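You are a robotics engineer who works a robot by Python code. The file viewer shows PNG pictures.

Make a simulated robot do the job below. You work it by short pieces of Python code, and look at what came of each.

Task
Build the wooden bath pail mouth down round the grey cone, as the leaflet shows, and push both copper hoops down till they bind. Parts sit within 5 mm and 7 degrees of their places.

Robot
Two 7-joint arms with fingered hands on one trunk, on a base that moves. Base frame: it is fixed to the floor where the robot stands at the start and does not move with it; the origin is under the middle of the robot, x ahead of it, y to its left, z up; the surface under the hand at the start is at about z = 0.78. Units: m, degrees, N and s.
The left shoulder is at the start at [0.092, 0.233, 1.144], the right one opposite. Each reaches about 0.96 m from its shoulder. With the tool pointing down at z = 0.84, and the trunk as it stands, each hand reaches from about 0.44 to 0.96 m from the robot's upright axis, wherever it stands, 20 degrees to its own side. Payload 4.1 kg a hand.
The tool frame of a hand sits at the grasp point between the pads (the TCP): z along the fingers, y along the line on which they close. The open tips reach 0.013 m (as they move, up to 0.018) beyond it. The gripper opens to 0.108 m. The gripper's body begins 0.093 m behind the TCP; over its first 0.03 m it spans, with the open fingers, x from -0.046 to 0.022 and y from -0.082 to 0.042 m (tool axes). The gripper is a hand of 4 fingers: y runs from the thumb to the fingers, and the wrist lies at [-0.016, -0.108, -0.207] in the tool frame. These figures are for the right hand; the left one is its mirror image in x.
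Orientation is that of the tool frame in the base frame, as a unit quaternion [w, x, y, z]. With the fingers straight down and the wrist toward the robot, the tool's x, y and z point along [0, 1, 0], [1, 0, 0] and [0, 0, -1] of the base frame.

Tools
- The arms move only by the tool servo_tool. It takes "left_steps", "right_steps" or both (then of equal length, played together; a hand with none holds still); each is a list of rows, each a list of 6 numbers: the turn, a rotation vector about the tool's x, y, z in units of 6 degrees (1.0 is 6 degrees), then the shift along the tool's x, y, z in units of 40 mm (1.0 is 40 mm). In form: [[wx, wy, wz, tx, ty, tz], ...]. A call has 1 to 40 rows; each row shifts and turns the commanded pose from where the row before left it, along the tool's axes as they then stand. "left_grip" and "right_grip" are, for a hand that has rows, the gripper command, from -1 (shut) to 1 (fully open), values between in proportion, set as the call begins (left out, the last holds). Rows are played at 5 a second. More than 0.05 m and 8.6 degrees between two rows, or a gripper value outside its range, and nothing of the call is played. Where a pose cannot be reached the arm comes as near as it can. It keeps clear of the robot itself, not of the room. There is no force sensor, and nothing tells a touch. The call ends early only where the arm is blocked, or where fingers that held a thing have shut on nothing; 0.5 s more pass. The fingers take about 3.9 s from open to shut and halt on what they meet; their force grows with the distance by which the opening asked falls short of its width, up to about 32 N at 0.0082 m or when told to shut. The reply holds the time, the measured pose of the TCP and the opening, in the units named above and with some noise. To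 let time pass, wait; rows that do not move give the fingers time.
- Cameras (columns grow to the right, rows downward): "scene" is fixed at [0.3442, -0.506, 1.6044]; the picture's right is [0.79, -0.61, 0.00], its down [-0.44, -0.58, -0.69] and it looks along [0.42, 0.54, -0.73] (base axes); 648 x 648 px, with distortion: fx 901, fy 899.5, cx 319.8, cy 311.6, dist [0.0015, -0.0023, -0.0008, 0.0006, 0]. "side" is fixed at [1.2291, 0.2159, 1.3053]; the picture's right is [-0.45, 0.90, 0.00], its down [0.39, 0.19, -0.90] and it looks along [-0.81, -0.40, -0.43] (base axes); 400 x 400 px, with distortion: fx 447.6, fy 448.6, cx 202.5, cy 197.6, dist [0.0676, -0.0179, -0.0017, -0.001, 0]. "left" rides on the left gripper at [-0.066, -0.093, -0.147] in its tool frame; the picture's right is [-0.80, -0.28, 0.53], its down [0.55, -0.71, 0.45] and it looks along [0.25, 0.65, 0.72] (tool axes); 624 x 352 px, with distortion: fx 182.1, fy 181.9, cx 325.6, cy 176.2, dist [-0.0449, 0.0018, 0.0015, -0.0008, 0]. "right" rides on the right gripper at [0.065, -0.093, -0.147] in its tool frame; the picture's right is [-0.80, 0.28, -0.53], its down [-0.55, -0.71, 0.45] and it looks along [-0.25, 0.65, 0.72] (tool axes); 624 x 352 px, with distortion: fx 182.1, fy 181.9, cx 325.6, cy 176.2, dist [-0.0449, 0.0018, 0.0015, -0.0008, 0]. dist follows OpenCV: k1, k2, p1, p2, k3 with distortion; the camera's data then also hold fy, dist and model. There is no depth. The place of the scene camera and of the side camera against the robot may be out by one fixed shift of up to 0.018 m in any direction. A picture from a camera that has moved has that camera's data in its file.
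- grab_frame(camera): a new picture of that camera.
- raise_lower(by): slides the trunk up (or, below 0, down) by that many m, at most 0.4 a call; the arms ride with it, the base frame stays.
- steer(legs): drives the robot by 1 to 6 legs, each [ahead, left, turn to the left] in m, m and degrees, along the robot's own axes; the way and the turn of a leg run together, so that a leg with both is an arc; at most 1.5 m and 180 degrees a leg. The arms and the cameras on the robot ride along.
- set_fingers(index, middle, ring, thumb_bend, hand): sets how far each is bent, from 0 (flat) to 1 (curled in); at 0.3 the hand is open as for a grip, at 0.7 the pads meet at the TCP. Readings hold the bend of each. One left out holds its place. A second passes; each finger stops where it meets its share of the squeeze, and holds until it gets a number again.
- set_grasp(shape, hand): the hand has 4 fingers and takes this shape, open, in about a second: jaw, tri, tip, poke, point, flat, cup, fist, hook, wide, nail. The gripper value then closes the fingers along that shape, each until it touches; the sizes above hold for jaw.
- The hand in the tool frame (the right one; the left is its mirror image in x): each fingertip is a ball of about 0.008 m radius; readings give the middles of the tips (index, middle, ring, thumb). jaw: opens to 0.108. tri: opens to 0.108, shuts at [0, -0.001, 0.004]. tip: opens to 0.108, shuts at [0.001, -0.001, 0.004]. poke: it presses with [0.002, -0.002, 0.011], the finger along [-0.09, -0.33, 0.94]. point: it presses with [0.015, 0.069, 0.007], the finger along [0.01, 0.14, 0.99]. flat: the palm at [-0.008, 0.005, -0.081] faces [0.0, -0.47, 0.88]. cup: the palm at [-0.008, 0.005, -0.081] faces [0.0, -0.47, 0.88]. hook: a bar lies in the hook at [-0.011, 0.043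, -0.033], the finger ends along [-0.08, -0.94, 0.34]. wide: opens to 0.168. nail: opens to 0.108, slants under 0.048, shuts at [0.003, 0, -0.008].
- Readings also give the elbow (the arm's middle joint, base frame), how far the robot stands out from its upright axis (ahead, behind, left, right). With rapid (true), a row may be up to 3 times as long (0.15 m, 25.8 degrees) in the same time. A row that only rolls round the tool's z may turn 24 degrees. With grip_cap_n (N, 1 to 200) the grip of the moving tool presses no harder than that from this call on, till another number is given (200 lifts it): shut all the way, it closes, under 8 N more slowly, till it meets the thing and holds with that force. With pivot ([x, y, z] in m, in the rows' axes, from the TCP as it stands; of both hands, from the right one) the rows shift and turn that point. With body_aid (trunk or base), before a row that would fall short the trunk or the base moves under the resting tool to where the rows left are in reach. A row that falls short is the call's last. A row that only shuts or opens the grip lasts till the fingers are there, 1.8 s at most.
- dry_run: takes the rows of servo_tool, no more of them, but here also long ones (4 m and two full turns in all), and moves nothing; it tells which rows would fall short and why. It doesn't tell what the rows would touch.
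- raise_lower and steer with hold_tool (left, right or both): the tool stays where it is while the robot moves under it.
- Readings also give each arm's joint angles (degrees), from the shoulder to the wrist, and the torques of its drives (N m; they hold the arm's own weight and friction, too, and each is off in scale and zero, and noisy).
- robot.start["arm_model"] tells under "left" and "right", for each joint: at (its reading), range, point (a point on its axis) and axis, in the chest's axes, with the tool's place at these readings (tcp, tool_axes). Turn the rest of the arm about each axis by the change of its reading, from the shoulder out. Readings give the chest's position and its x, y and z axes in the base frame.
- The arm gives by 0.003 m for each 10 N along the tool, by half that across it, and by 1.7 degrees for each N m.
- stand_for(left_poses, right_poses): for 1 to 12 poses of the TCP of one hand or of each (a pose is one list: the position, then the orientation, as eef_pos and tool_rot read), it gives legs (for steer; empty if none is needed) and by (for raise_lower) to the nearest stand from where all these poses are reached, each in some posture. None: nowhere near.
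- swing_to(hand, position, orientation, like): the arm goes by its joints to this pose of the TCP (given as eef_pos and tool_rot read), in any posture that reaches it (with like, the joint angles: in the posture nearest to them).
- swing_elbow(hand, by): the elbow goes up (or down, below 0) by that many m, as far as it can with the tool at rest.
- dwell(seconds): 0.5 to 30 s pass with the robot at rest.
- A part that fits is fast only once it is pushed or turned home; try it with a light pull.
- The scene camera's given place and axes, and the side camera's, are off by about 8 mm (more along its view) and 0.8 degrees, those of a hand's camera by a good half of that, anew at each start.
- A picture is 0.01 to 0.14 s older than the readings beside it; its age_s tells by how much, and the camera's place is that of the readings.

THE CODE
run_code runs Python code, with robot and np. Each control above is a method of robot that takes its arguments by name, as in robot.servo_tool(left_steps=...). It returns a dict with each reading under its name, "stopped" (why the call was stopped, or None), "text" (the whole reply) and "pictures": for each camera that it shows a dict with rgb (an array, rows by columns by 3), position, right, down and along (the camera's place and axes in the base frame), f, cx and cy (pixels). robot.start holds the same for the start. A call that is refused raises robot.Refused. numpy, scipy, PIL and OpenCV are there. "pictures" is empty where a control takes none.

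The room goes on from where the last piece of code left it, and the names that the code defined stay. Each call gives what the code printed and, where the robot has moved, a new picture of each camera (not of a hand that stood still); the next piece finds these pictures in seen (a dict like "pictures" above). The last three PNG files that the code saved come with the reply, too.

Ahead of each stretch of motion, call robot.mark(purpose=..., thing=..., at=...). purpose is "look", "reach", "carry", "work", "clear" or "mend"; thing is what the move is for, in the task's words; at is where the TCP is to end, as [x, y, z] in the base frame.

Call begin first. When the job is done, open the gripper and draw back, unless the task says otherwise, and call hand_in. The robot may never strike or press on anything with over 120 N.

Request:
begin()

```text
The code runs in /workdir/runs/start0.
clock: 0.0
left_eef_pos: [0.5889, 0.1482, 1.164]
left_tool_rot: [-0.001, 0.707, 0.707, -0.001]
left_width: 0.1077
left_shape: jaw
left_bend: [0.3, 0.3, 0.3, 0.3]
left_fingertips: [[-0.0088, 0.0604, 0.0043], [0.0103, 0.0608, 0.0043], [0.0276, 0.0619, 0.0005], [0.0073, -0.0609, 0.0014]]
left_joint angles: [85.4, 58.1, -43.7, 123.9, 75.7, -105.6, 77.6]
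left_joint torques: [20.66, 3.67, 9.81, -1.29, -1.96, -0.25, 0.44]
left_elbow: [0.3955, 0.4574, 1.2101]
right_eef_pos: [0.4743, -0.3116, 1.1602]
right_tool_rot: [0.0, 0.707, 0.707, -0.001]
right_width: 0.1078
right_shape: jaw
right_bend: [0.3, 0.3, 0.3, 0.3]
right_fingertips: [[0.0092, 0.0611, 0.0033], [-0.0096, 0.0619, 0.0038], [-0.0284, 0.0622, 0.0004], [-0.0071, -0.0608, 0.0019]]
right_joint angles: [62.5, 84.4, -14.2, 117.1, -92.3, 101.6, -134.0]
right_joint torques: [14.33, 9.74, 6.58, -4.63, -0.02, -0.68, 0.09]
right_elbow: [0.2403, -0.5823, 1.1983]
trunk travel left (down, up): [-0.632, 0.308]
robot x, y, heading: [0.0021, -0.0011, 0.0]
stands out: [0.671, 0.289, 0.534, 0.663]
chest position: [0.0033, -0.0018, 1.1243]
chest axes: [[1.0, 0.0, -0.0037], [0.0, 1.0, 0.0008], [0.0037, -0.0008, 1.0]]
at 0 s; pictures: scene, right, left, side
```

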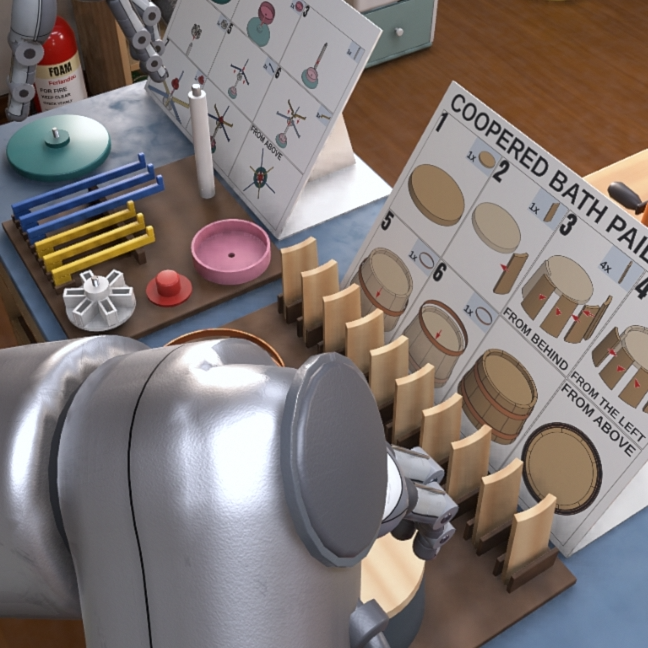

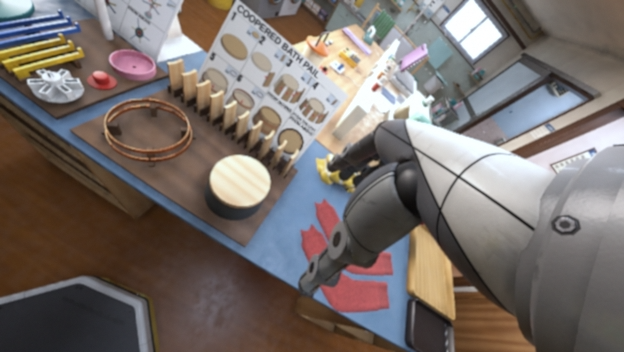

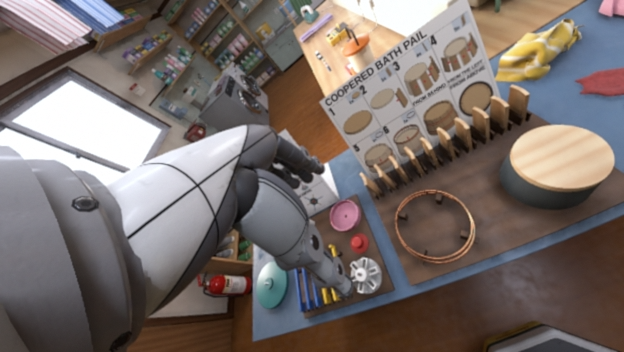

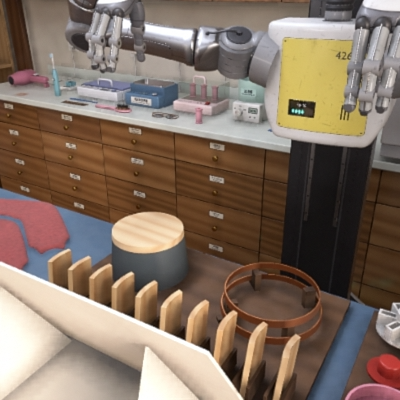

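```python
from PIL import Image
import cv2, json
print(robot.start.keys())
P=robot.start['pictures']
for k,v in P.items():
    print(k,{a:(b if a!='rgb' else b.shape) for a,b in v.items()})
print(robot.start['arm_model'])
def crop(p,box,s,name):
    im=Image.fromarray(p['rgb']).crop(box)
    im=im.resize((int(im.width*s),int(im.height*s)),Image.LANCZOS); im.save(name)
crop(P['scene'],(330,70,648,570),3,'a.png')
crop(P['left'],(310,0,624,280),4,'b.png')
crop(P['right'],(70,0,350,260),4,'c.png')
```

```text
dict_keys(['stopped', 'text', 'clock', 'left_eef_pos', 'left_tool_rot', 'left_width', 'left_shape', 'left_bend', 'left_fingertips', 'left_joint angles', 'left_joint torques', 'left_elbow', 'right_eef_pos', 'right_tool_rot', 'right_width', 'right_shape', 'right_bend', 'right_fingertips', 'right_joint angles', 'right_joint torques', 'right_elbow', 'trunk travel left (down, up)', 'robot x, y, heading', 'stands out', 'chest position', 'chest axes', 'pictures', 'arm_model'])
scene {'position': array([ 0.3442, -0.506 ,  1.6044]), 'right': array([ 0.793 , -0.6093,  0.    ]), 'down': array([-0.4436, -0.5773, -0.6855]), 'along': array([ 0.4176,  0.5436, -0.7281]), 'f': 901.0, 'cx': 319.8, 'cy': 311.6, 'fy': 899.5, 'dist': array([ 0.0015, -0.0023, -0.0008,  0.0006,  0.    ]), 'model': 'radial', 'age_s': 0.032, 'rgb': (648, 648, 3)}
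right {'position': array([ 0.3831, -0.2462,  1.3097]), 'right': array([ 0.2824, -0.7987,  0.5313]), 'down': array([-0.7061, -0.548 , -0.4486]), 'along': array([ 0.6494, -0.2484, -0.7187]), 'f': 182.1, 'cx': 325.6, 'cy': 176.2, 'fy': 181.9, 'dist': array([-0.0449,  0.0018,  0.0015, -0.0008,  0.    ]), 'model': 'radial', 'age_s': 0.042, 'rgb': (352, 624, 3)}
left {'position': array([0.4963, 0.083 , 1.3137]), 'right': array([-0.2847, -0.7969, -0.5328]), 'down': array([-0.7043,  0.551 , -0.4478]), 'along': array([ 0.6504,  0.2478, -0.7181]), 'f': 182.1, 'cx': 325.6, 'cy': 176.2, 'fy': 181.9, 'dist': array([-0.0449,  0.0018,  0.0015, -0.0008,  0.    ]), 'model': 'radial', 'age_s': 0.035, 'rgb': (352, 624, 3)}
side {'position': array([1.2291, 0.2159, 1.3053]), 'right': array([-0.4458,  0.8951,  0.    ]), 'down': array([ 0.3873,  0.1929, -0.9016]), 'along': array([-0.807 , -0.4019, -0.4327]), 'f': 447.6, 'cx': 202.5, 'cy': 197.6, 'fy': 448.6, 'dist': array([ 0.0676, -0.0179, -0.0017, -0.001 ,  0.    ]), 'model': 'radial', 'age_s': 0.033, 'rgb': (400, 400, 3)}
{'left': {'at': [85.37, 58.12, -43.72, 123.93, 75.71, -105.56, 77.62], 'range': [[-66.0, 170.0], [-23.0, 147.0], [-147.0, 147.0], [2.0, 144.0], [-164.0, 164.0], [-115.0, 115.0], [-172.0, 172.0]], 'point': [[0.0659, 0.1665, 0.0004], [0.0875, 0.2342, 0.0195], [0.1739, 0.3082, 0.0354], [0.3916, 0.4587, 0.0881], [0.4204, 0.3638, 0.1363], [0.4713, 0.1667, 0.2511], [0.5047, 0.1666, 0.2074]], 'axis': [[0.0011, -0.9556, -0.2948], [0.0772, -0.2938, 0.9527], [-0.7526, -0.644, -0.1376], [0.4193, -0.3075, -0.8542], [-0.0013, 0.9407, -0.3392], [-0.7763, -0.2148, -0.5927], [-0.607, 0.0006, 0.7947]], 'slides': [False, False, False, False, False, False, False], 'tcp': [0.5808, 0.1503, 0.0449], 'tool_axes': [[0.0, 1.0, -0.0007], [1.0, 0.0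, 0.0065], [0.0065, -0.0007, -1.0]]}, 'right': {'at': [62.53, 84.41, -14.24, 117.05, -92.3, 101.6, -134.02], 'range': [[-66.0, 170.0], [-23.0, 147.0], [-147.0, 147.0], [2.0, 144.0], [-164.0, 164.0], [-115.0, 115.0], [-172.0, 172.0]], 'point': [[0.0659, -0.1648, 0.0007], [0.0851, -0.2349, 0.012], [0.1245, -0.3422, 0.0239], [0.2369, -0.5824, 0.0736], [0.3001, -0.5297, 0.147], [0.3569, -0.3262, 0.247], [0.3903, -0.3262, 0.2033]], 'axis': [[-0.0011, -0.9551, 0.2962], [-0.4582, -0.2628, -0.8491], [0.3432, -0.9335, 0.1038], [-0.682, -0.1717, 0.711], [0.4191, 0.7049, 0.5722], [-0.5716, 0.6945, -0.4369], [0.6067, -0.0007, -0.7949]], 'slides': [False, False, False, False, False, False, False], 'tcp': [0.4664, -0.3102, 0.0407], 'tool_axes': [[0.0001, 1.0, -0.0009], [1.0, 0.0, 0.0062], [0.0062, -0.0009, -1.0]]}}
at 0 s; pictures: a.png, b.png, c.png
```

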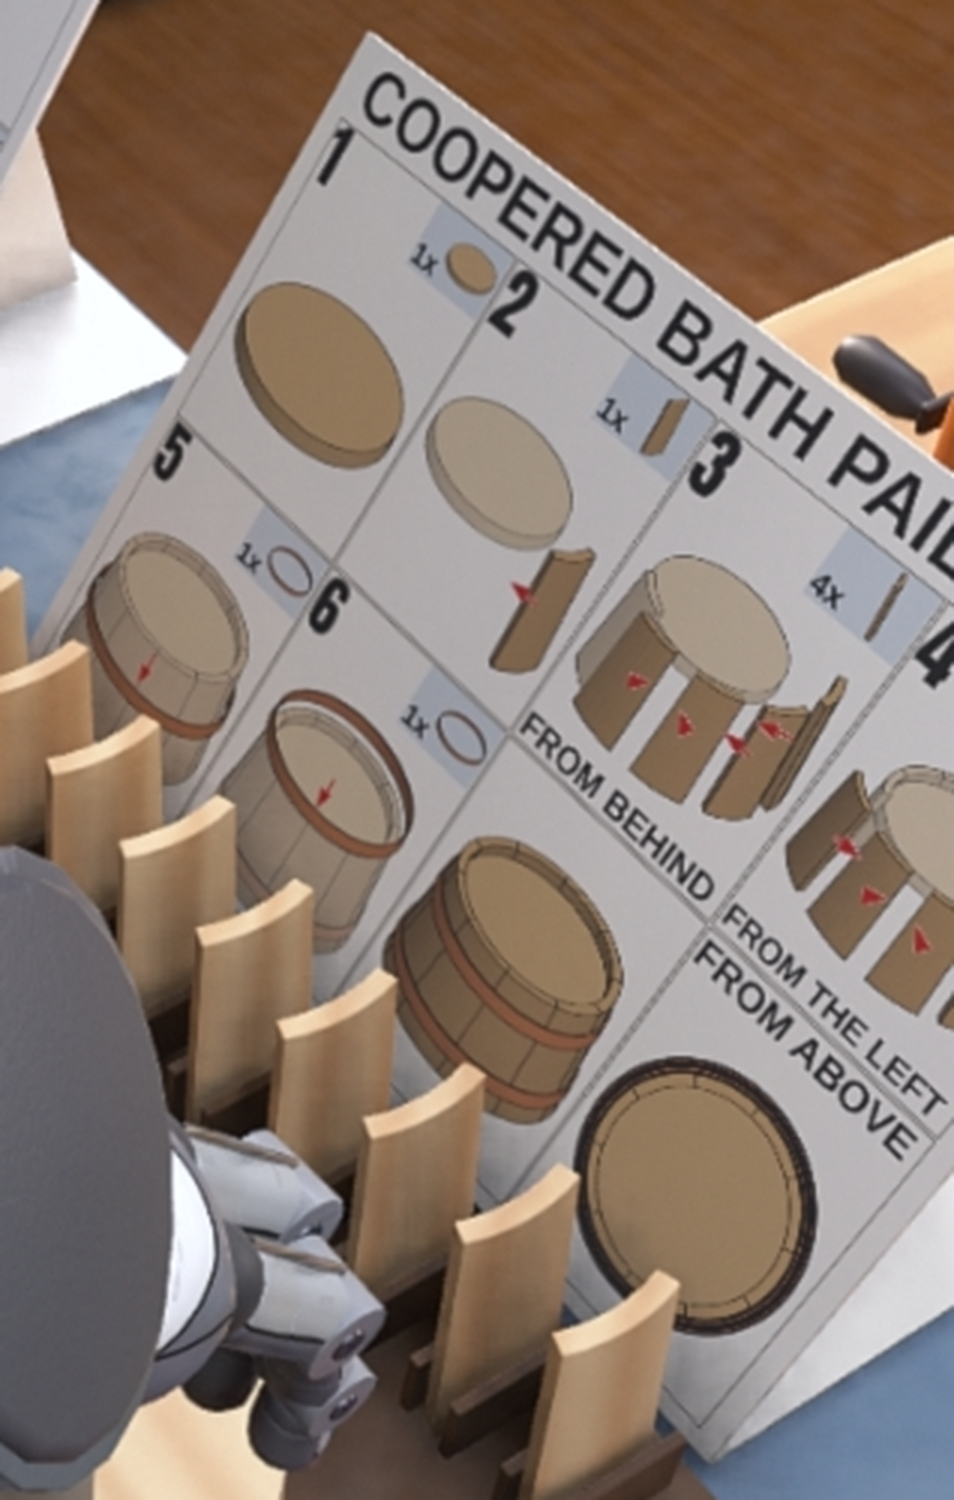

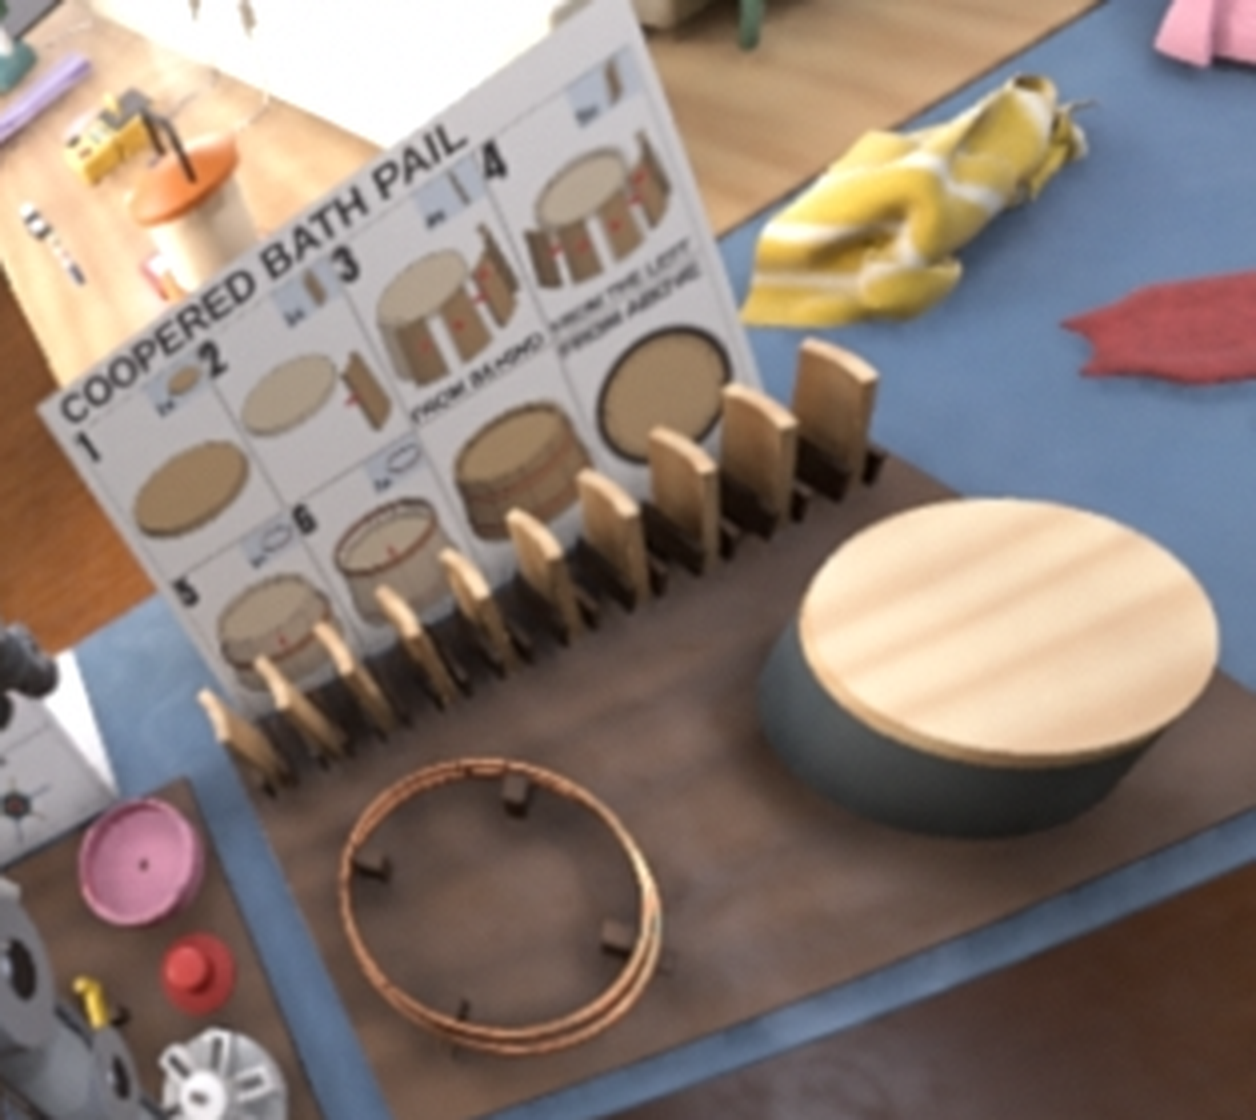

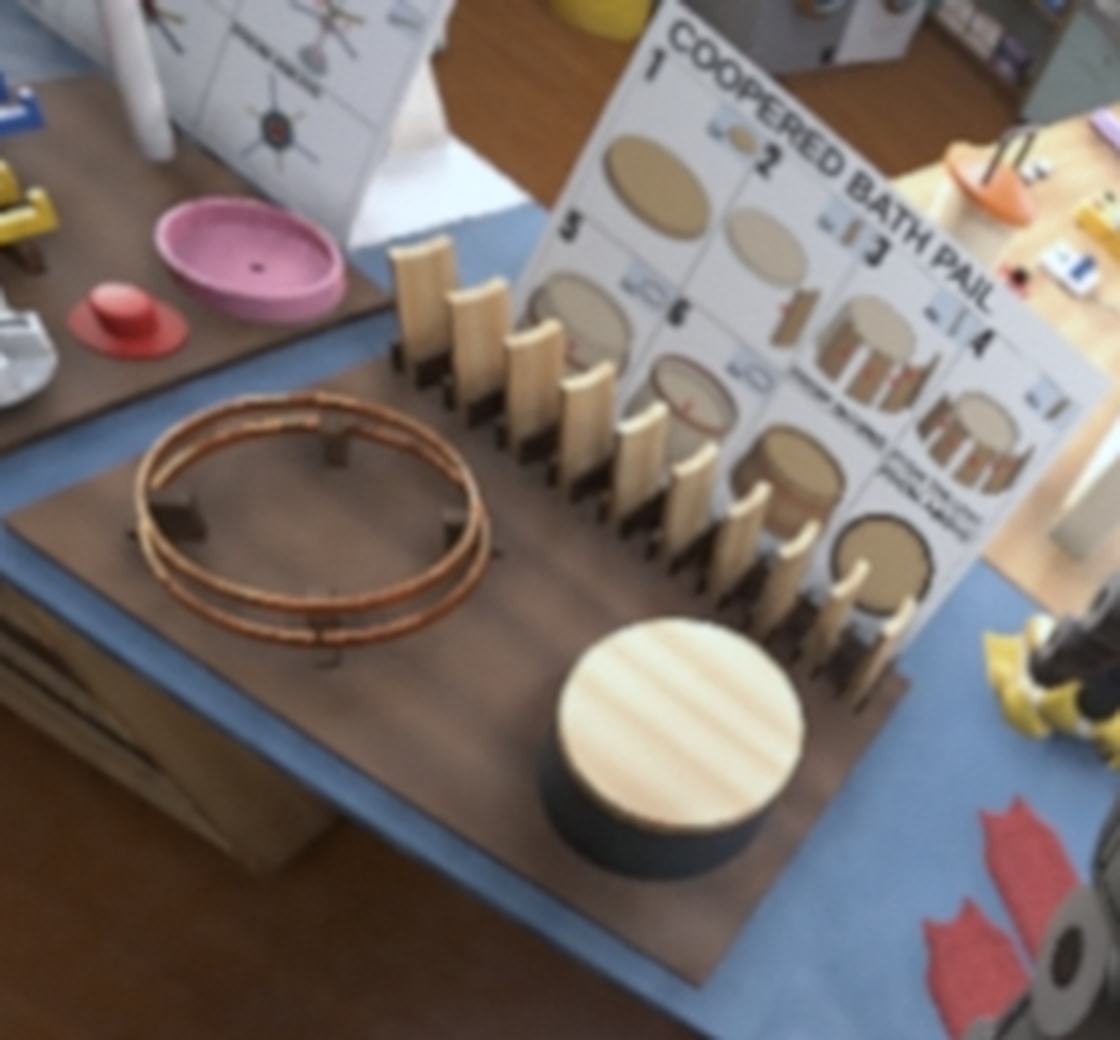

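```python
crop(P['side'],(30,190,350,400),5,'a.png')
crop(P['scene'],(260,220,470,480),5,'b.png')
crop(P['scene'],(350,400,600,648),5,'c.png')
```

```text
at 0 s; pictures: a.png, b.png, c.png
```

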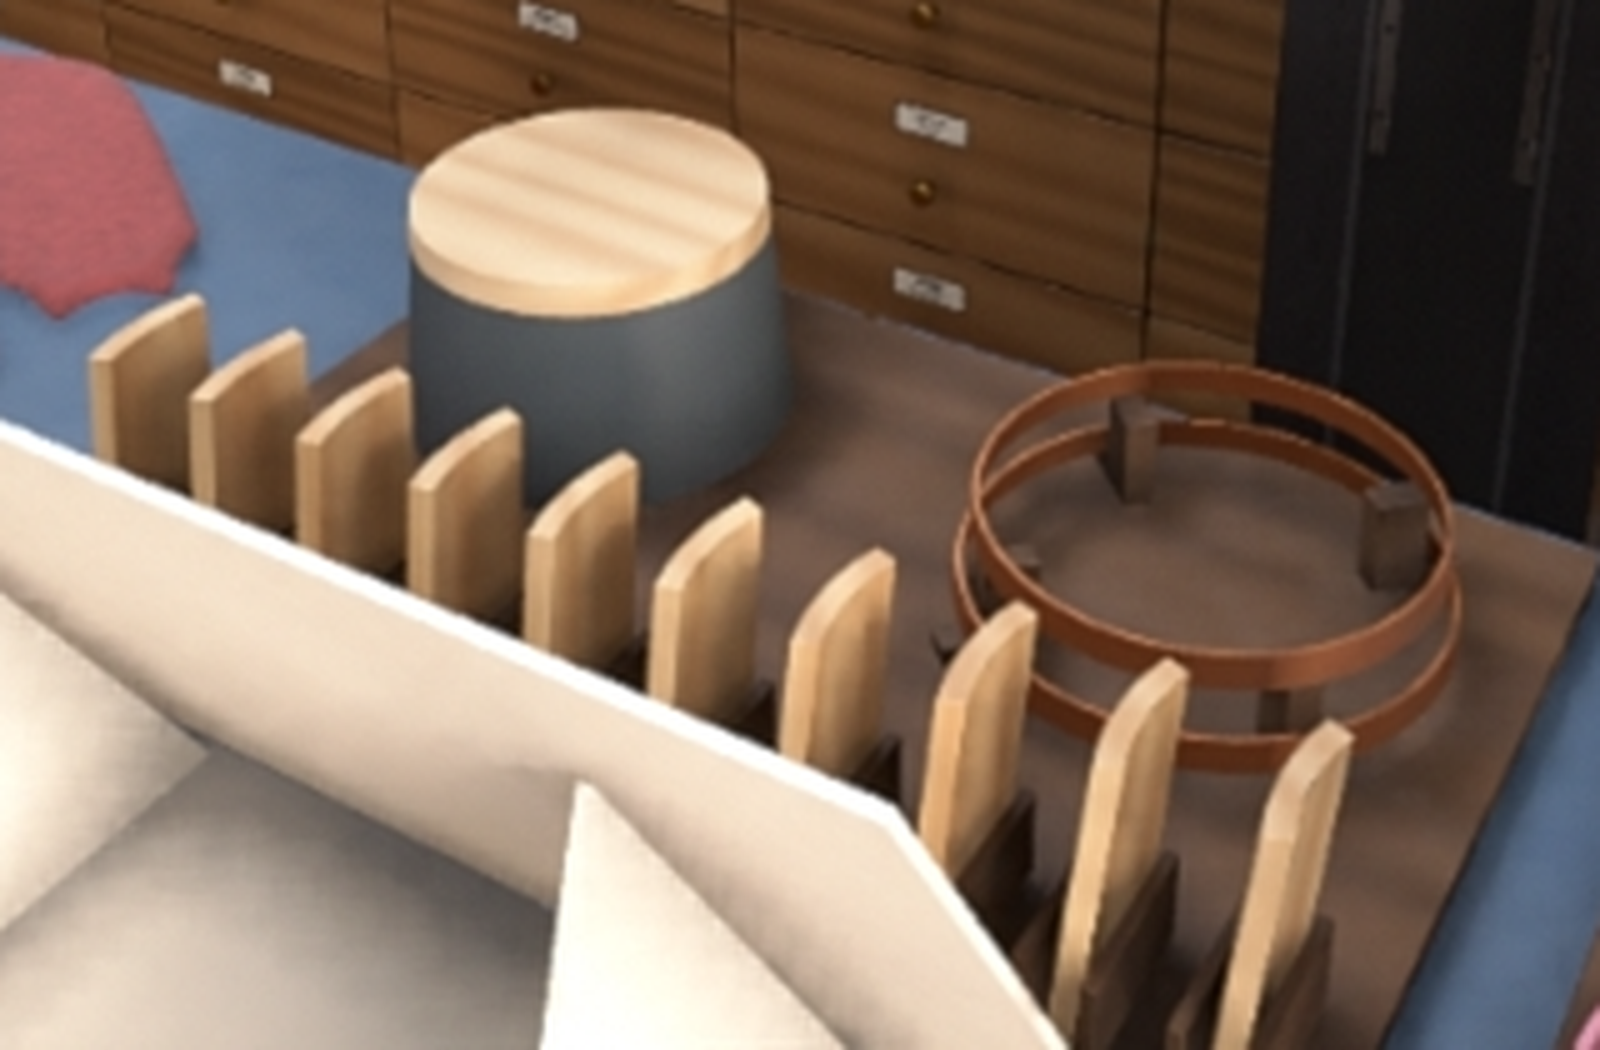

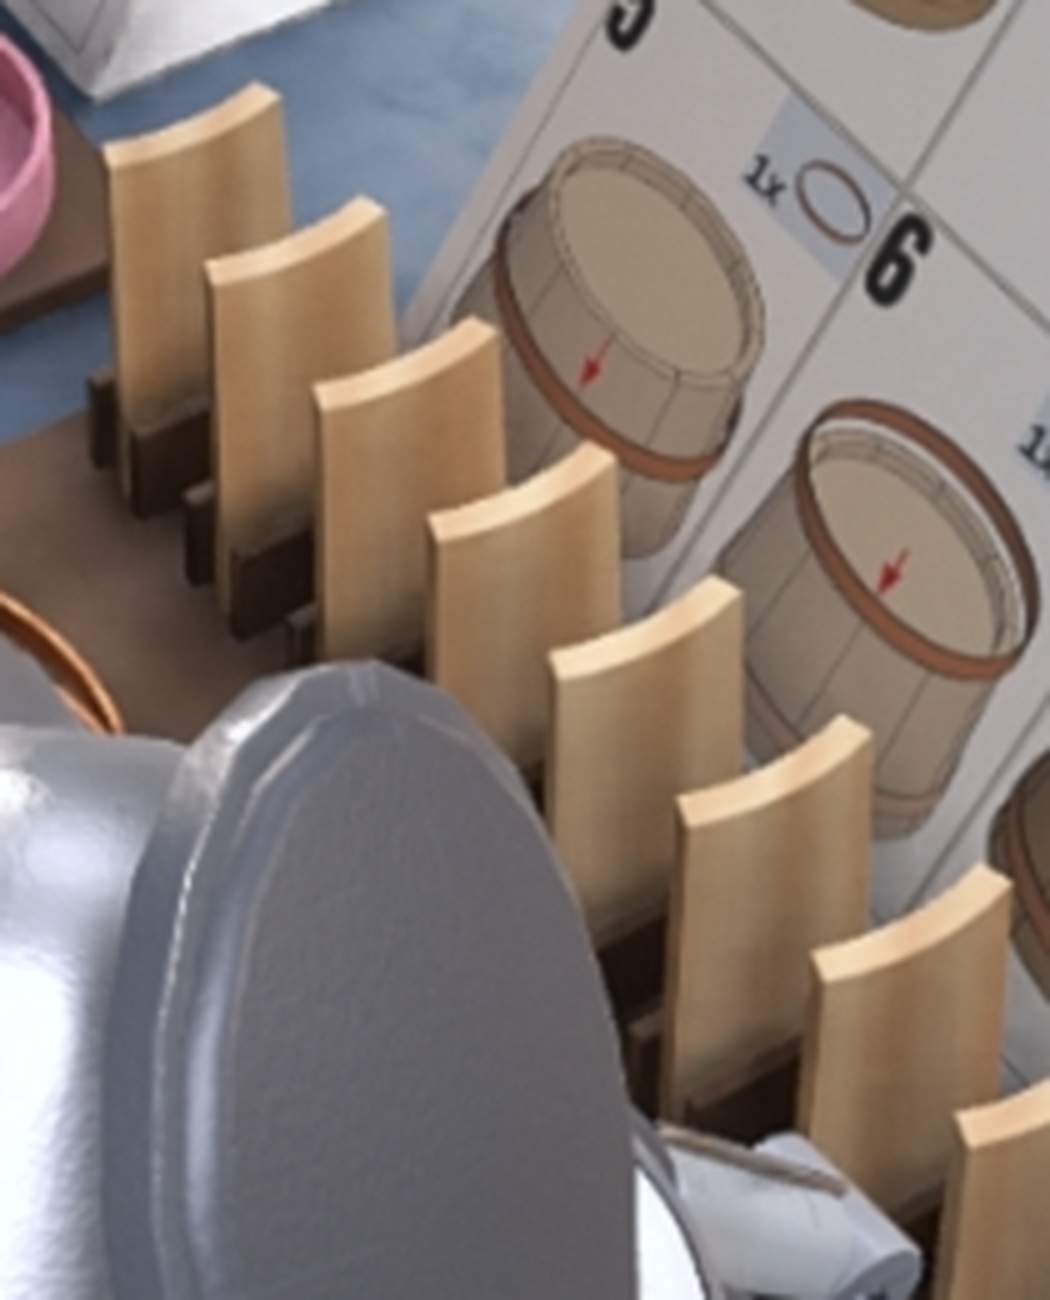

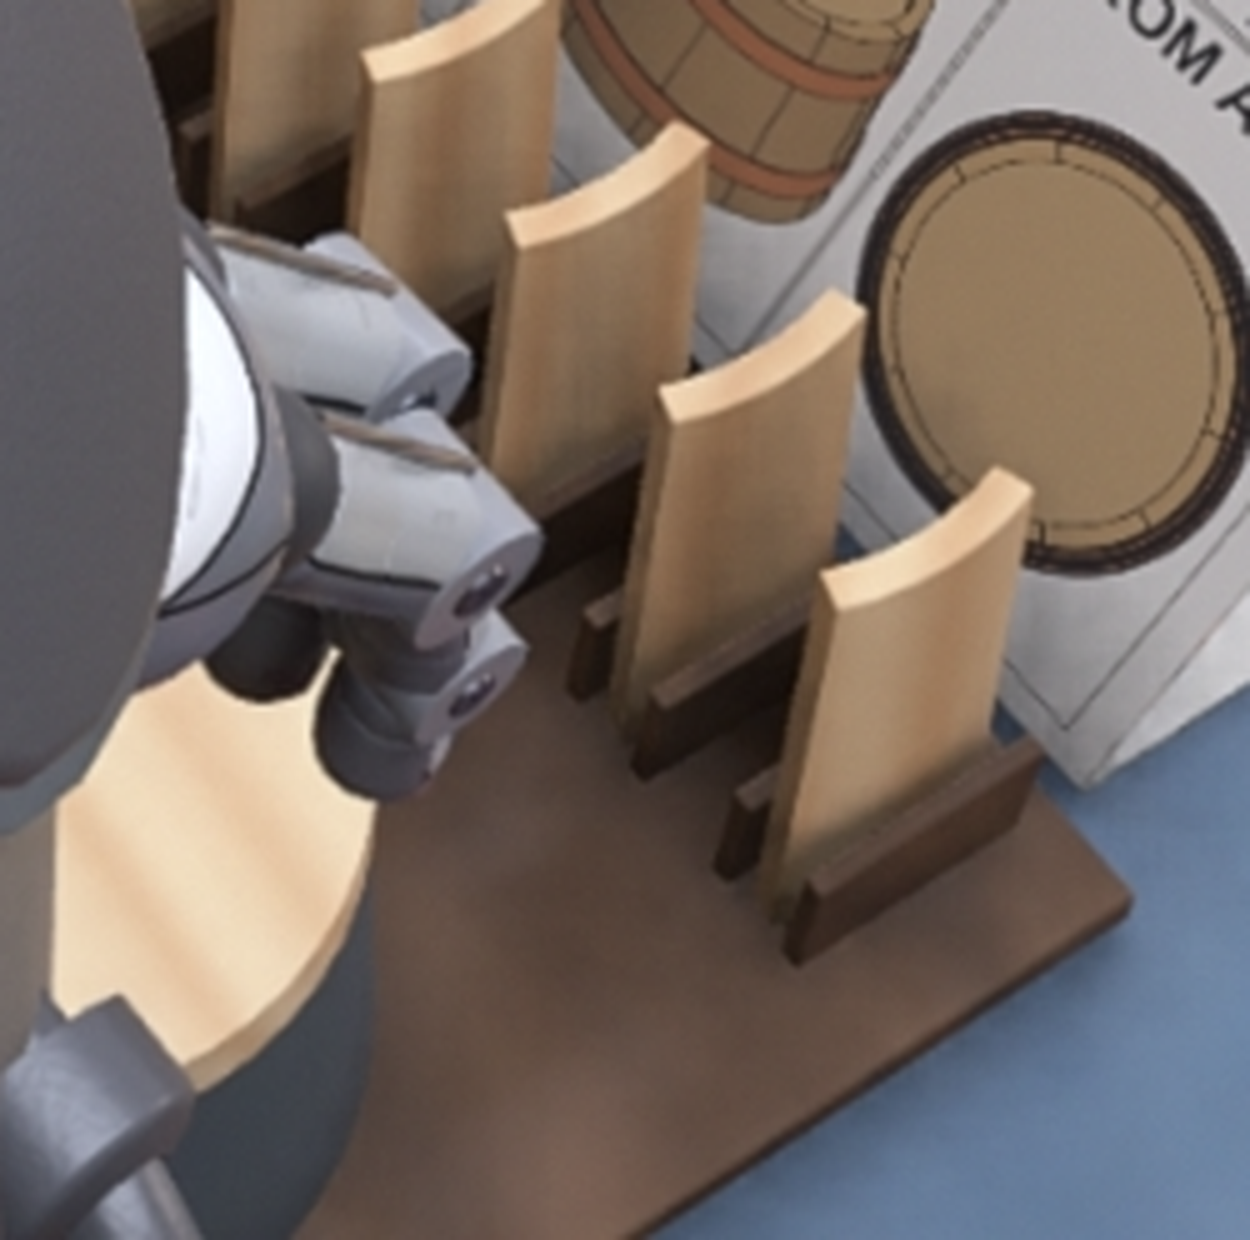

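```python
from scipy.spatial.transform import Rotation as Rot
from scipy.optimize import least_squares
from PIL import ImageDraw
np.set_printoptions(precision=4,suppress=True,linewidth=160)
def camR(p): 
    M=np.array([p['right'],p['down'],p['along']]); U,_,V=np.linalg.svd(M); return U@V
def K(p): return np.array([[p['f'],0,p['cx']],[0,p['fy'],p['cy']],[0,0,1.]])
def proj(p,X):
    X=np.atleast_2d(np.array(X,float)); c=(X-p['position'])@camR(p).T
    x=c[:,0]/c[:,2]; y=c[:,1]/c[:,2]; k1,k2,p1,p2,k3=p['dist']; r2=x*x+y*y
    d=1+k1*r2+k2*r2**2+k3*r2**3
    xd=x*d+2*p1*x*y+p2*(r2+2*x*x); yd=y*d+p1*(r2+2*y*y)+2*p2*x*y
    return np.stack([p['f']*xd+p['cx'],p['fy']*yd+p['cy']],1)
def ray(p,uv):
    n=cv2.undistortPointsIter(np.array([[uv]],float),K(p),np.array(p['dist'],float),None,None,(cv2.TERM_CRITERIA_COUNT|cv2.TERM_CRITERIA_EPS,100,1e-10))[0,0]
    d=camR(p).T@np.array([n[0],n[1],1]); return d/np.linalg.norm(d)
def onz(p,uv,z):
    d=ray(p,uv); return p['position']+d*(z-p['position'][2])/d[2]
def tri(obs):
    A=np.zeros((3,3));b=np.zeros(3)
    for p,uv in obs:
        d=ray(p,uv);M=np.eye(3)-np.outer(d,d);A+=M;b+=M@p['position']
    X=np.linalg.solve(A,b)
    return X,[np.round(proj(p,X)[0]-uv,1) for p,uv in obs]
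def un(box,s,pt): return (box[0]+(pt[0]+.5)/s-.5, box[1]+(pt[1]+.5)/s-.5)
sA=lambda x,y:un((30,190),5,(x,y)); cB=lambda x,y:un((260,220),5,(x,y)); cC=lambda x,y:un((350,400),5,(x,y))
lB=lambda x,y:un((310,0),4,(x,y)); rC=lambda x,y:un((70,0),4,(x,y))
S,D,L,Rr=P['scene'],P['side'],P['left'],P['right']
# stave 0 (right-most, -y): near inner corner, far inner corner
print('s0 near in',tri([(S,cC(821,574)),(D,sA(206,300))]))
print('s0 far in',tri([(S,cC(998,467)),(D,sA(108,361))]))
print('s0 far out',tri([(S,cC(1033,490)),(D,sA(90,356))]))
print('s9 near in',tri([(S,cB(104,146)),(D,sA(1355,735))]))
print('s9 far in',tri([(S,cB(256,82)),(D,sA(1297,806))]))
print('s9 far out',tri([(S,cB(281,98)),(D,sA(1270,800))]))
print('board far right',tri([(S,cC(1133,897)),(Rr,rC(910,683))]))
print('board near left',tri([(D,sA(1597,555)),(Rr,rC(6,520)),(L,(410,283))]))
print('board near right',onz(Rr,rC(698,985),0.79))
```

```text
s0 near in (array([ 0.74  , -0.2786,  0.8905]), [array([1.4, 0.1]), array([ 0.7, -0. ])])
s0 far in (array([ 0.7822, -0.2824,  0.8899]), [array([1.3, 0.1]), array([ 0.8, -0. ])])
s0 far out (array([ 0.7831, -0.2896,  0.8904]), [array([1. , 0.1]), array([0.6, 0. ])])
s9 near in (array([0.7758, 0.1306, 0.8952]), [array([0., 0.]), array([ 0., -0.])])
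s9 far in (array([0.8131, 0.1242, 0.9003]), [array([-1.4, -0.7]), array([-1.4,  0.5])])
s9 far out (array([0.8144, 0.1172, 0.9   ]), [array([-1.9, -1. ]), array([-1.9,  0.7])])
board far right (array([ 0.8125, -0.3226,  0.7623]), [array([ 1.2, -6.4]), array([-0.1,  1.7])])
board near left (array([0.5351, 0.1657, 0.7961]), [array([ 2.6, -1. ]), array([2.5, 1.1]), array([ 0.1, -0.4])])
board near right [ 0.4966 -0.2915  0.79  ]
at 0 s; pictures: none, as the robot has not moved
```

```python
import time
def grab(cam,n=6):
    ims=[];ps=[]
    for i in range(n):
        r=robot.grab_frame(camera=cam); p=r['pictures'][cam]; ims.append(p['rgb'].astype(float)); ps.append(p)
    q=dict(ps[0]); q['rgbf']=np.mean(ims,0); q['rgb']=np.clip(q['rgbf']+.5,0,255).astype(np.uint8)
    for k in ['position','right','down','along']: q[k]=np.mean([p[k] for p in ps],0)
    q['sd']=np.std([p['position'] for p in ps],0); q['cam']=cam
    return q,r
t=time.time()
V0={}
for c in ['scene','side','left','right']:
    V0[c],r=grab(c); print(c,V0[c]['position'],V0[c]['sd'])
print(time.time()-t); print(r['text']); print(r.keys())
S,D,L,Rr=[V0[c] for c in ['scene','side','left','right']]
TL=tri([(S,(453,80.5)),(D,sA(893,800)),(L,lB(37,403)),(Rr,(237,-0.5))]);print(TL)
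TR=tri([(L,lB(622,-15)),(Rr,rC(1110,385))]);print(TR)
BR=onz(S,cC(1082,790),0.78);print(BR)
crop(S,(330,70,648,570),3,'a.png')
```

```text
scene [ 0.3442 -0.506   1.6044] [0. 0. 0.]
side [1.2291 0.2159 1.3053] [0. 0. 0.]
left [0.4963 0.083  1.3137] [0. 0. 0.]
right [ 0.3831 -0.2462  1.3097] [0. 0. 0.]
13.227037191390991
taken
dict_keys(['stopped', 'text', 'taken', 'pictures'])
(array([0.9932, 0.1056, 1.0496]), [array([-6.1, -1.8]), array([2.7, 2.1]), array([ 0.2, -0.3]), array([2.9, 1.7])])
(array([ 0.9412, -0.3017,  1.0562]), [array([0. , 0.2]), array([ 0.1, -0.1])])
[ 0.806  -0.3086  0.78  ]
at 0 s; pictures: a.png
```

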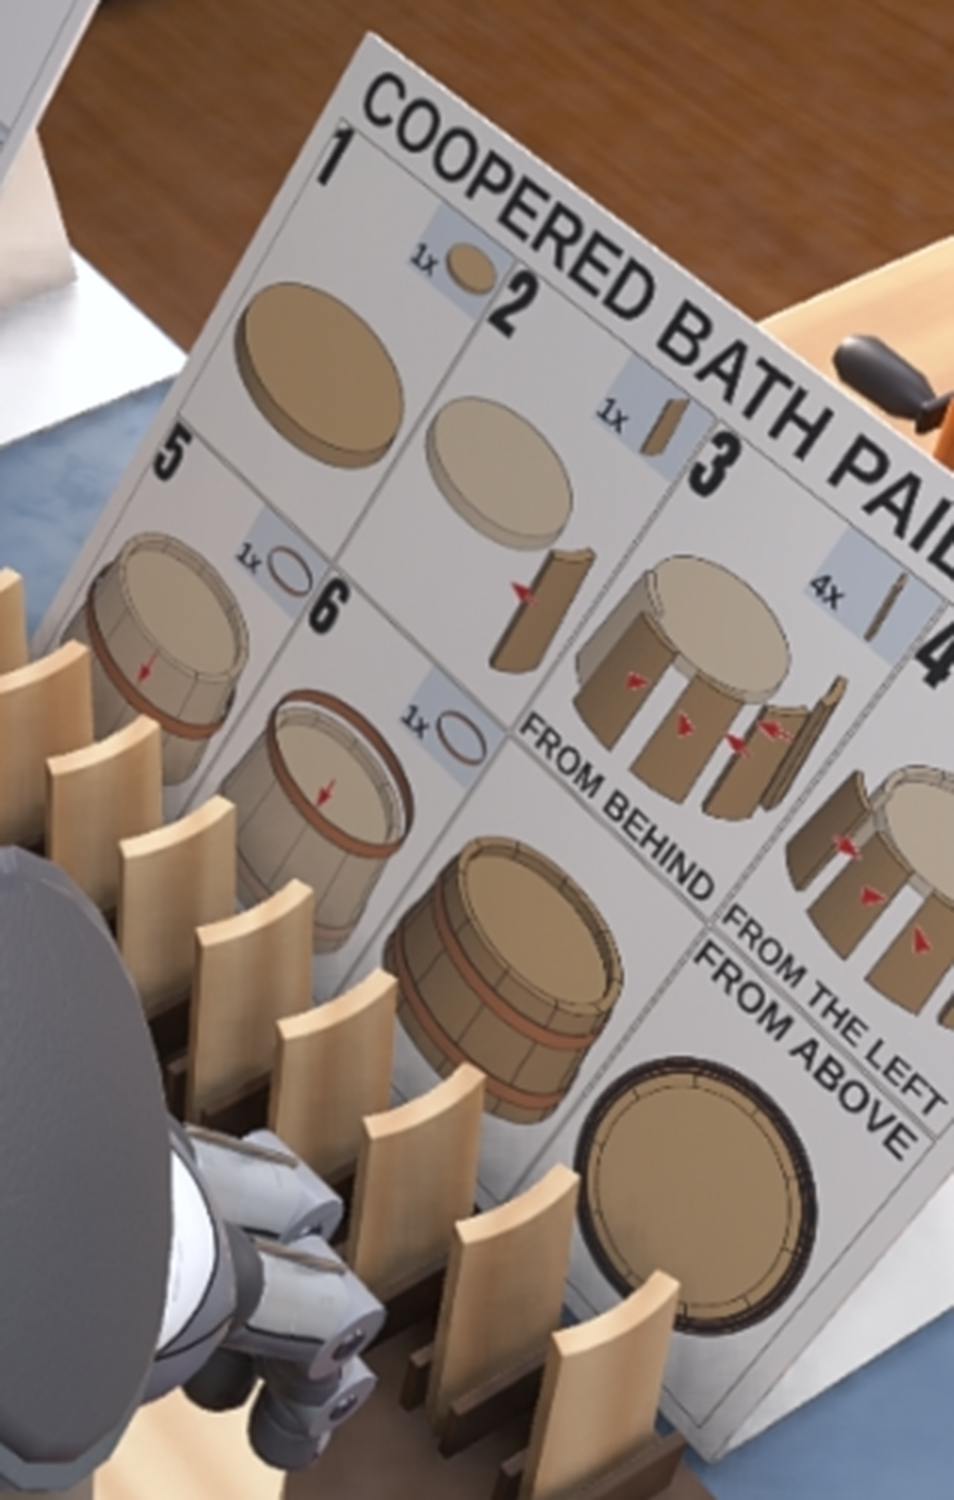

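```python
a=lambda x,y:un((330,70),3,(x,y))
# grid nodes (col,row)
src=np.array([a(343,119),a(520,259),a(718,417),a(945,602),a(180,417),a(330,568),a(508,733),a(710,922),a(937,1138),a(700,1424),a(497,1200)],np.float32)
g=np.array([(0,0),(1,0),(2,0),(3,0),(0,1),(1,1),(2,1),(3,1),(4,1),(4,2),(3,2)],np.float32)
W,Hh=400,540
Hm,_=cv2.findHomography(src,g*[W,Hh]+20)
print(cv2.perspectiveTransform(src[None],Hm)[0]-(g*[W,Hh]+20))
im=cv2.warpPerspective(S['rgb'],Hm,(4*W+40,2*Hh+40),flags=cv2.INTER_CUBIC)
Image.fromarray(im).save('a.png')
Image.fromarray(im[600:1100,820:1640]).resize((1640,1000),Image.LANCZOS).save('b.png')
```

```text
[[-0.2948 -2.9298]
 [ 1.3956 -2.5532]
 [-1.6203 -0.7203]
 [-0.8376  4.9016]
 [ 3.4202 -2.245 ]
 [-3.0132  7.4999]
 [-0.5291  1.8121]
 [ 2.416  -2.0165]
 [ 0.3218 -2.2278]
 [ 3.5015 -2.1782]
 [-4.76    0.6571]]
at 0 s; pictures: a.png, b.png
```

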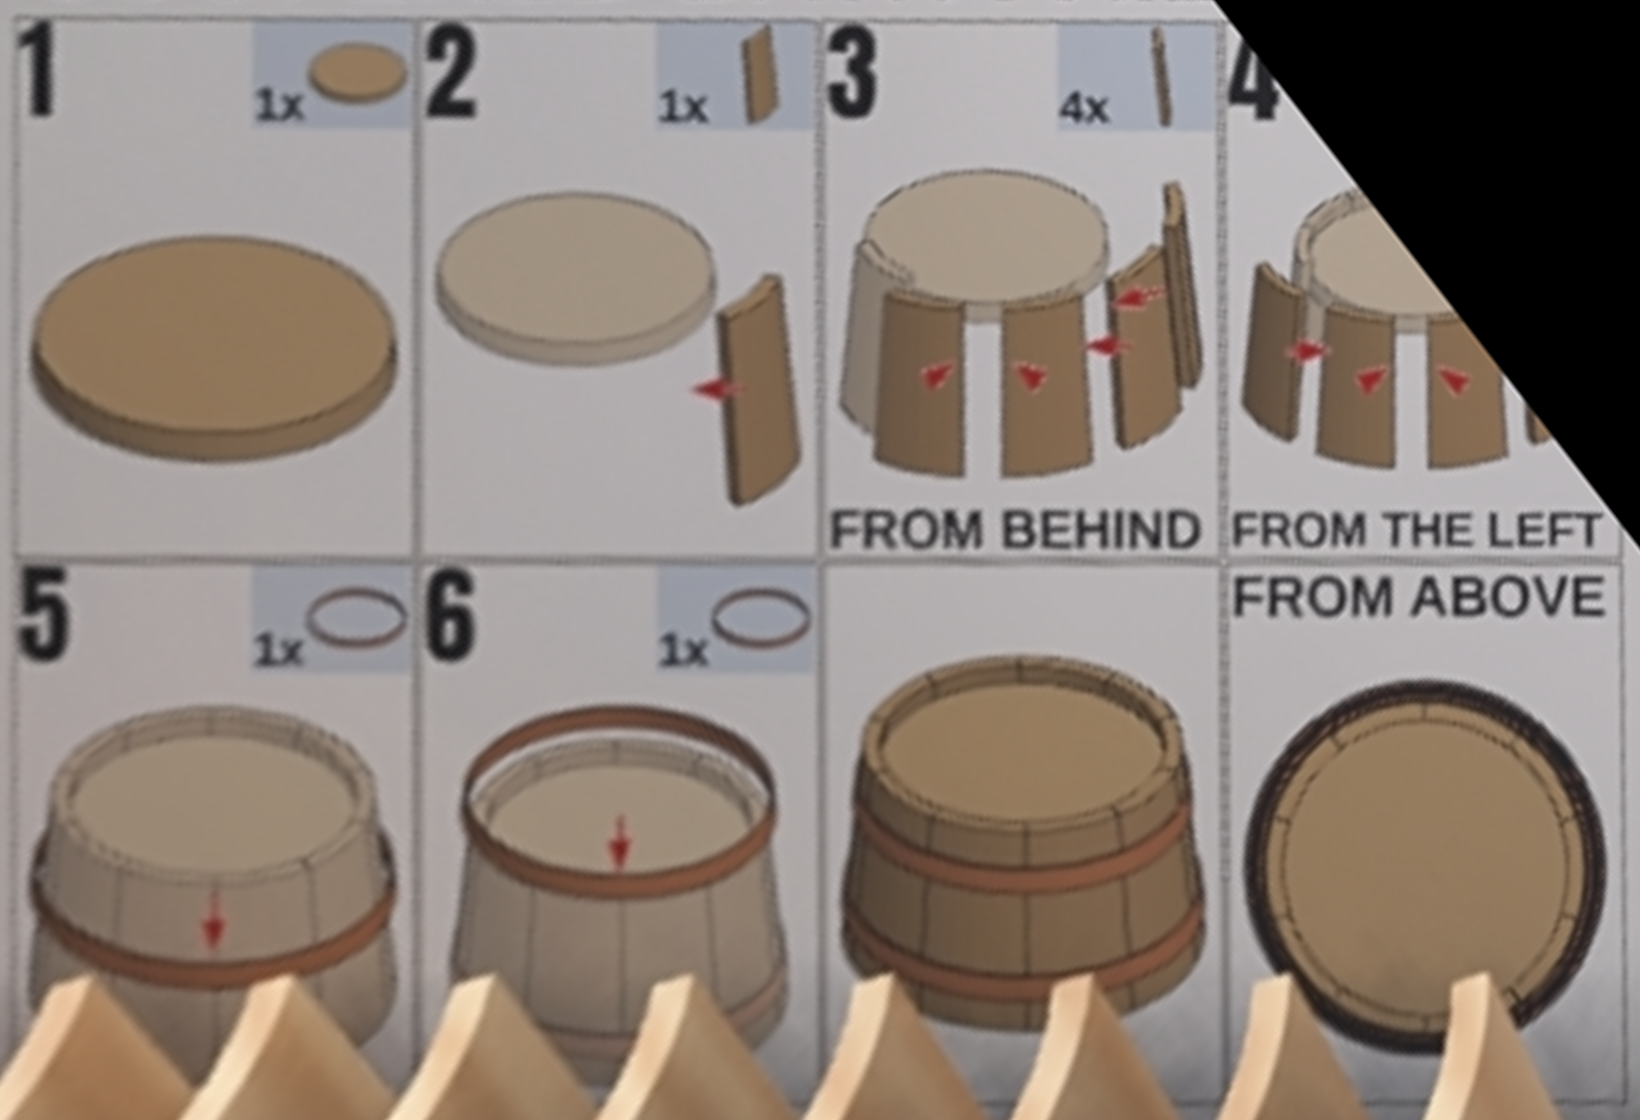

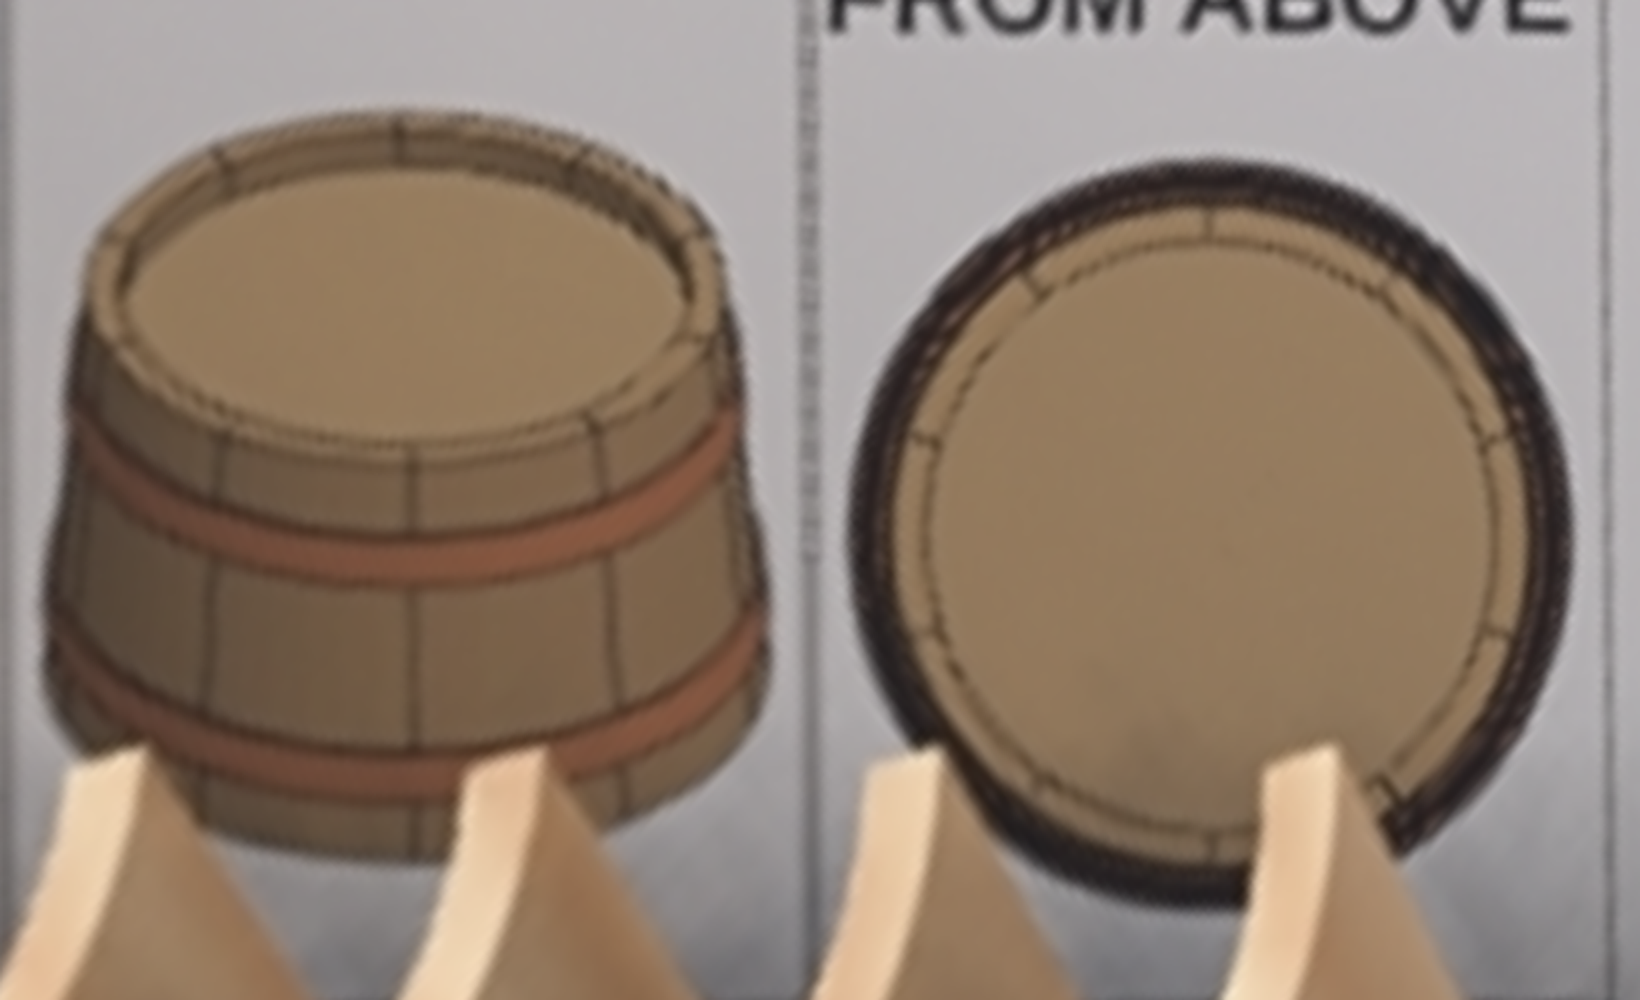

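```python
def Rq(q): return Rot.from_quat([q[1],q[2],q[3],q[0]]).as_matrix()
def qR(R): x,y,z,w=Rot.from_matrix(R).as_quat(); return [w,x,y,z]
def tips(r,h): return np.array(r[h+'_eef_pos'])+np.array(r[h+'_fingertips'])@Rq(r[h+'_tool_rot']).T
def view(p,box,s,curves=(),pts=(),name=None,gamma=1):
    a_=p['rgb'] if gamma==1 else (255*(p['rgb']/255.)**gamma).astype(np.uint8)
    im=Image.fromarray(a_).crop(box); im=im.resize((int(im.width*s),int(im.height*s)),Image.BICUBIC); d=ImageDraw.Draw(im)
    f=lambda uv:[((u-box[0]+.5)*s-.5,(v-box[1]+.5)*s-.5) for u,v in uv]
    for c in curves: d.line(f(proj(p,c)),fill=(0,255,0),width=1)
    for (x,y) in f(pts): d.ellipse([x-1.5,y-1.5,x+1.5,y+1.5],fill=(255,0,0))
    if name: im.save(name)
    return im
def ball(p,c,r=0.008,n=40):
    d=c-p['position'];D_=np.linalg.norm(d);d/=D_;u=np.cross(d,[0,0,1.]);u/=np.linalg.norm(u);v=np.cross(d,u);t=np.linspace(0,2*np.pi,n)
    rr=r*np.sqrt(1-(r/D_)**2)
    return c-d*r*r/D_+rr*(np.outer(np.cos(t),u)+np.outer(np.sin(t),v))
def side_by(ims,name):
    W=sum(i.width for i in ims);H=max(i.height for i in ims);o=Image.new('RGB',(W,H));x=0
    for i in ims:o.paste(i,(x,0));x+=i.width
    o.save(name)
r0=robot.start
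T=list(tips(r0,'left'))+list(tips(r0,'right'))
side_by([view(S,(0,0,190,140),5,[ball(S,t) for t in T]),view(S,(370,440,480,580),5,[ball(S,t) for t in T])],'a.png')
side_by([view(D,(70,0,160,90),8,[ball(D,t) for t in T]),view(D,(320,40,400,130),8,[ball(D,t) for t in T])],'b.png')
side_by([view(L,(260,120,380,310),5,[ball(L,t) for t in T[:4]]),view(Rr,(280,120,400,310),5,[ball(Rr,t) for t in T[4:]])],'c.png')
```

```text
at 0 s; pictures: a.png, b.png, c.png
```

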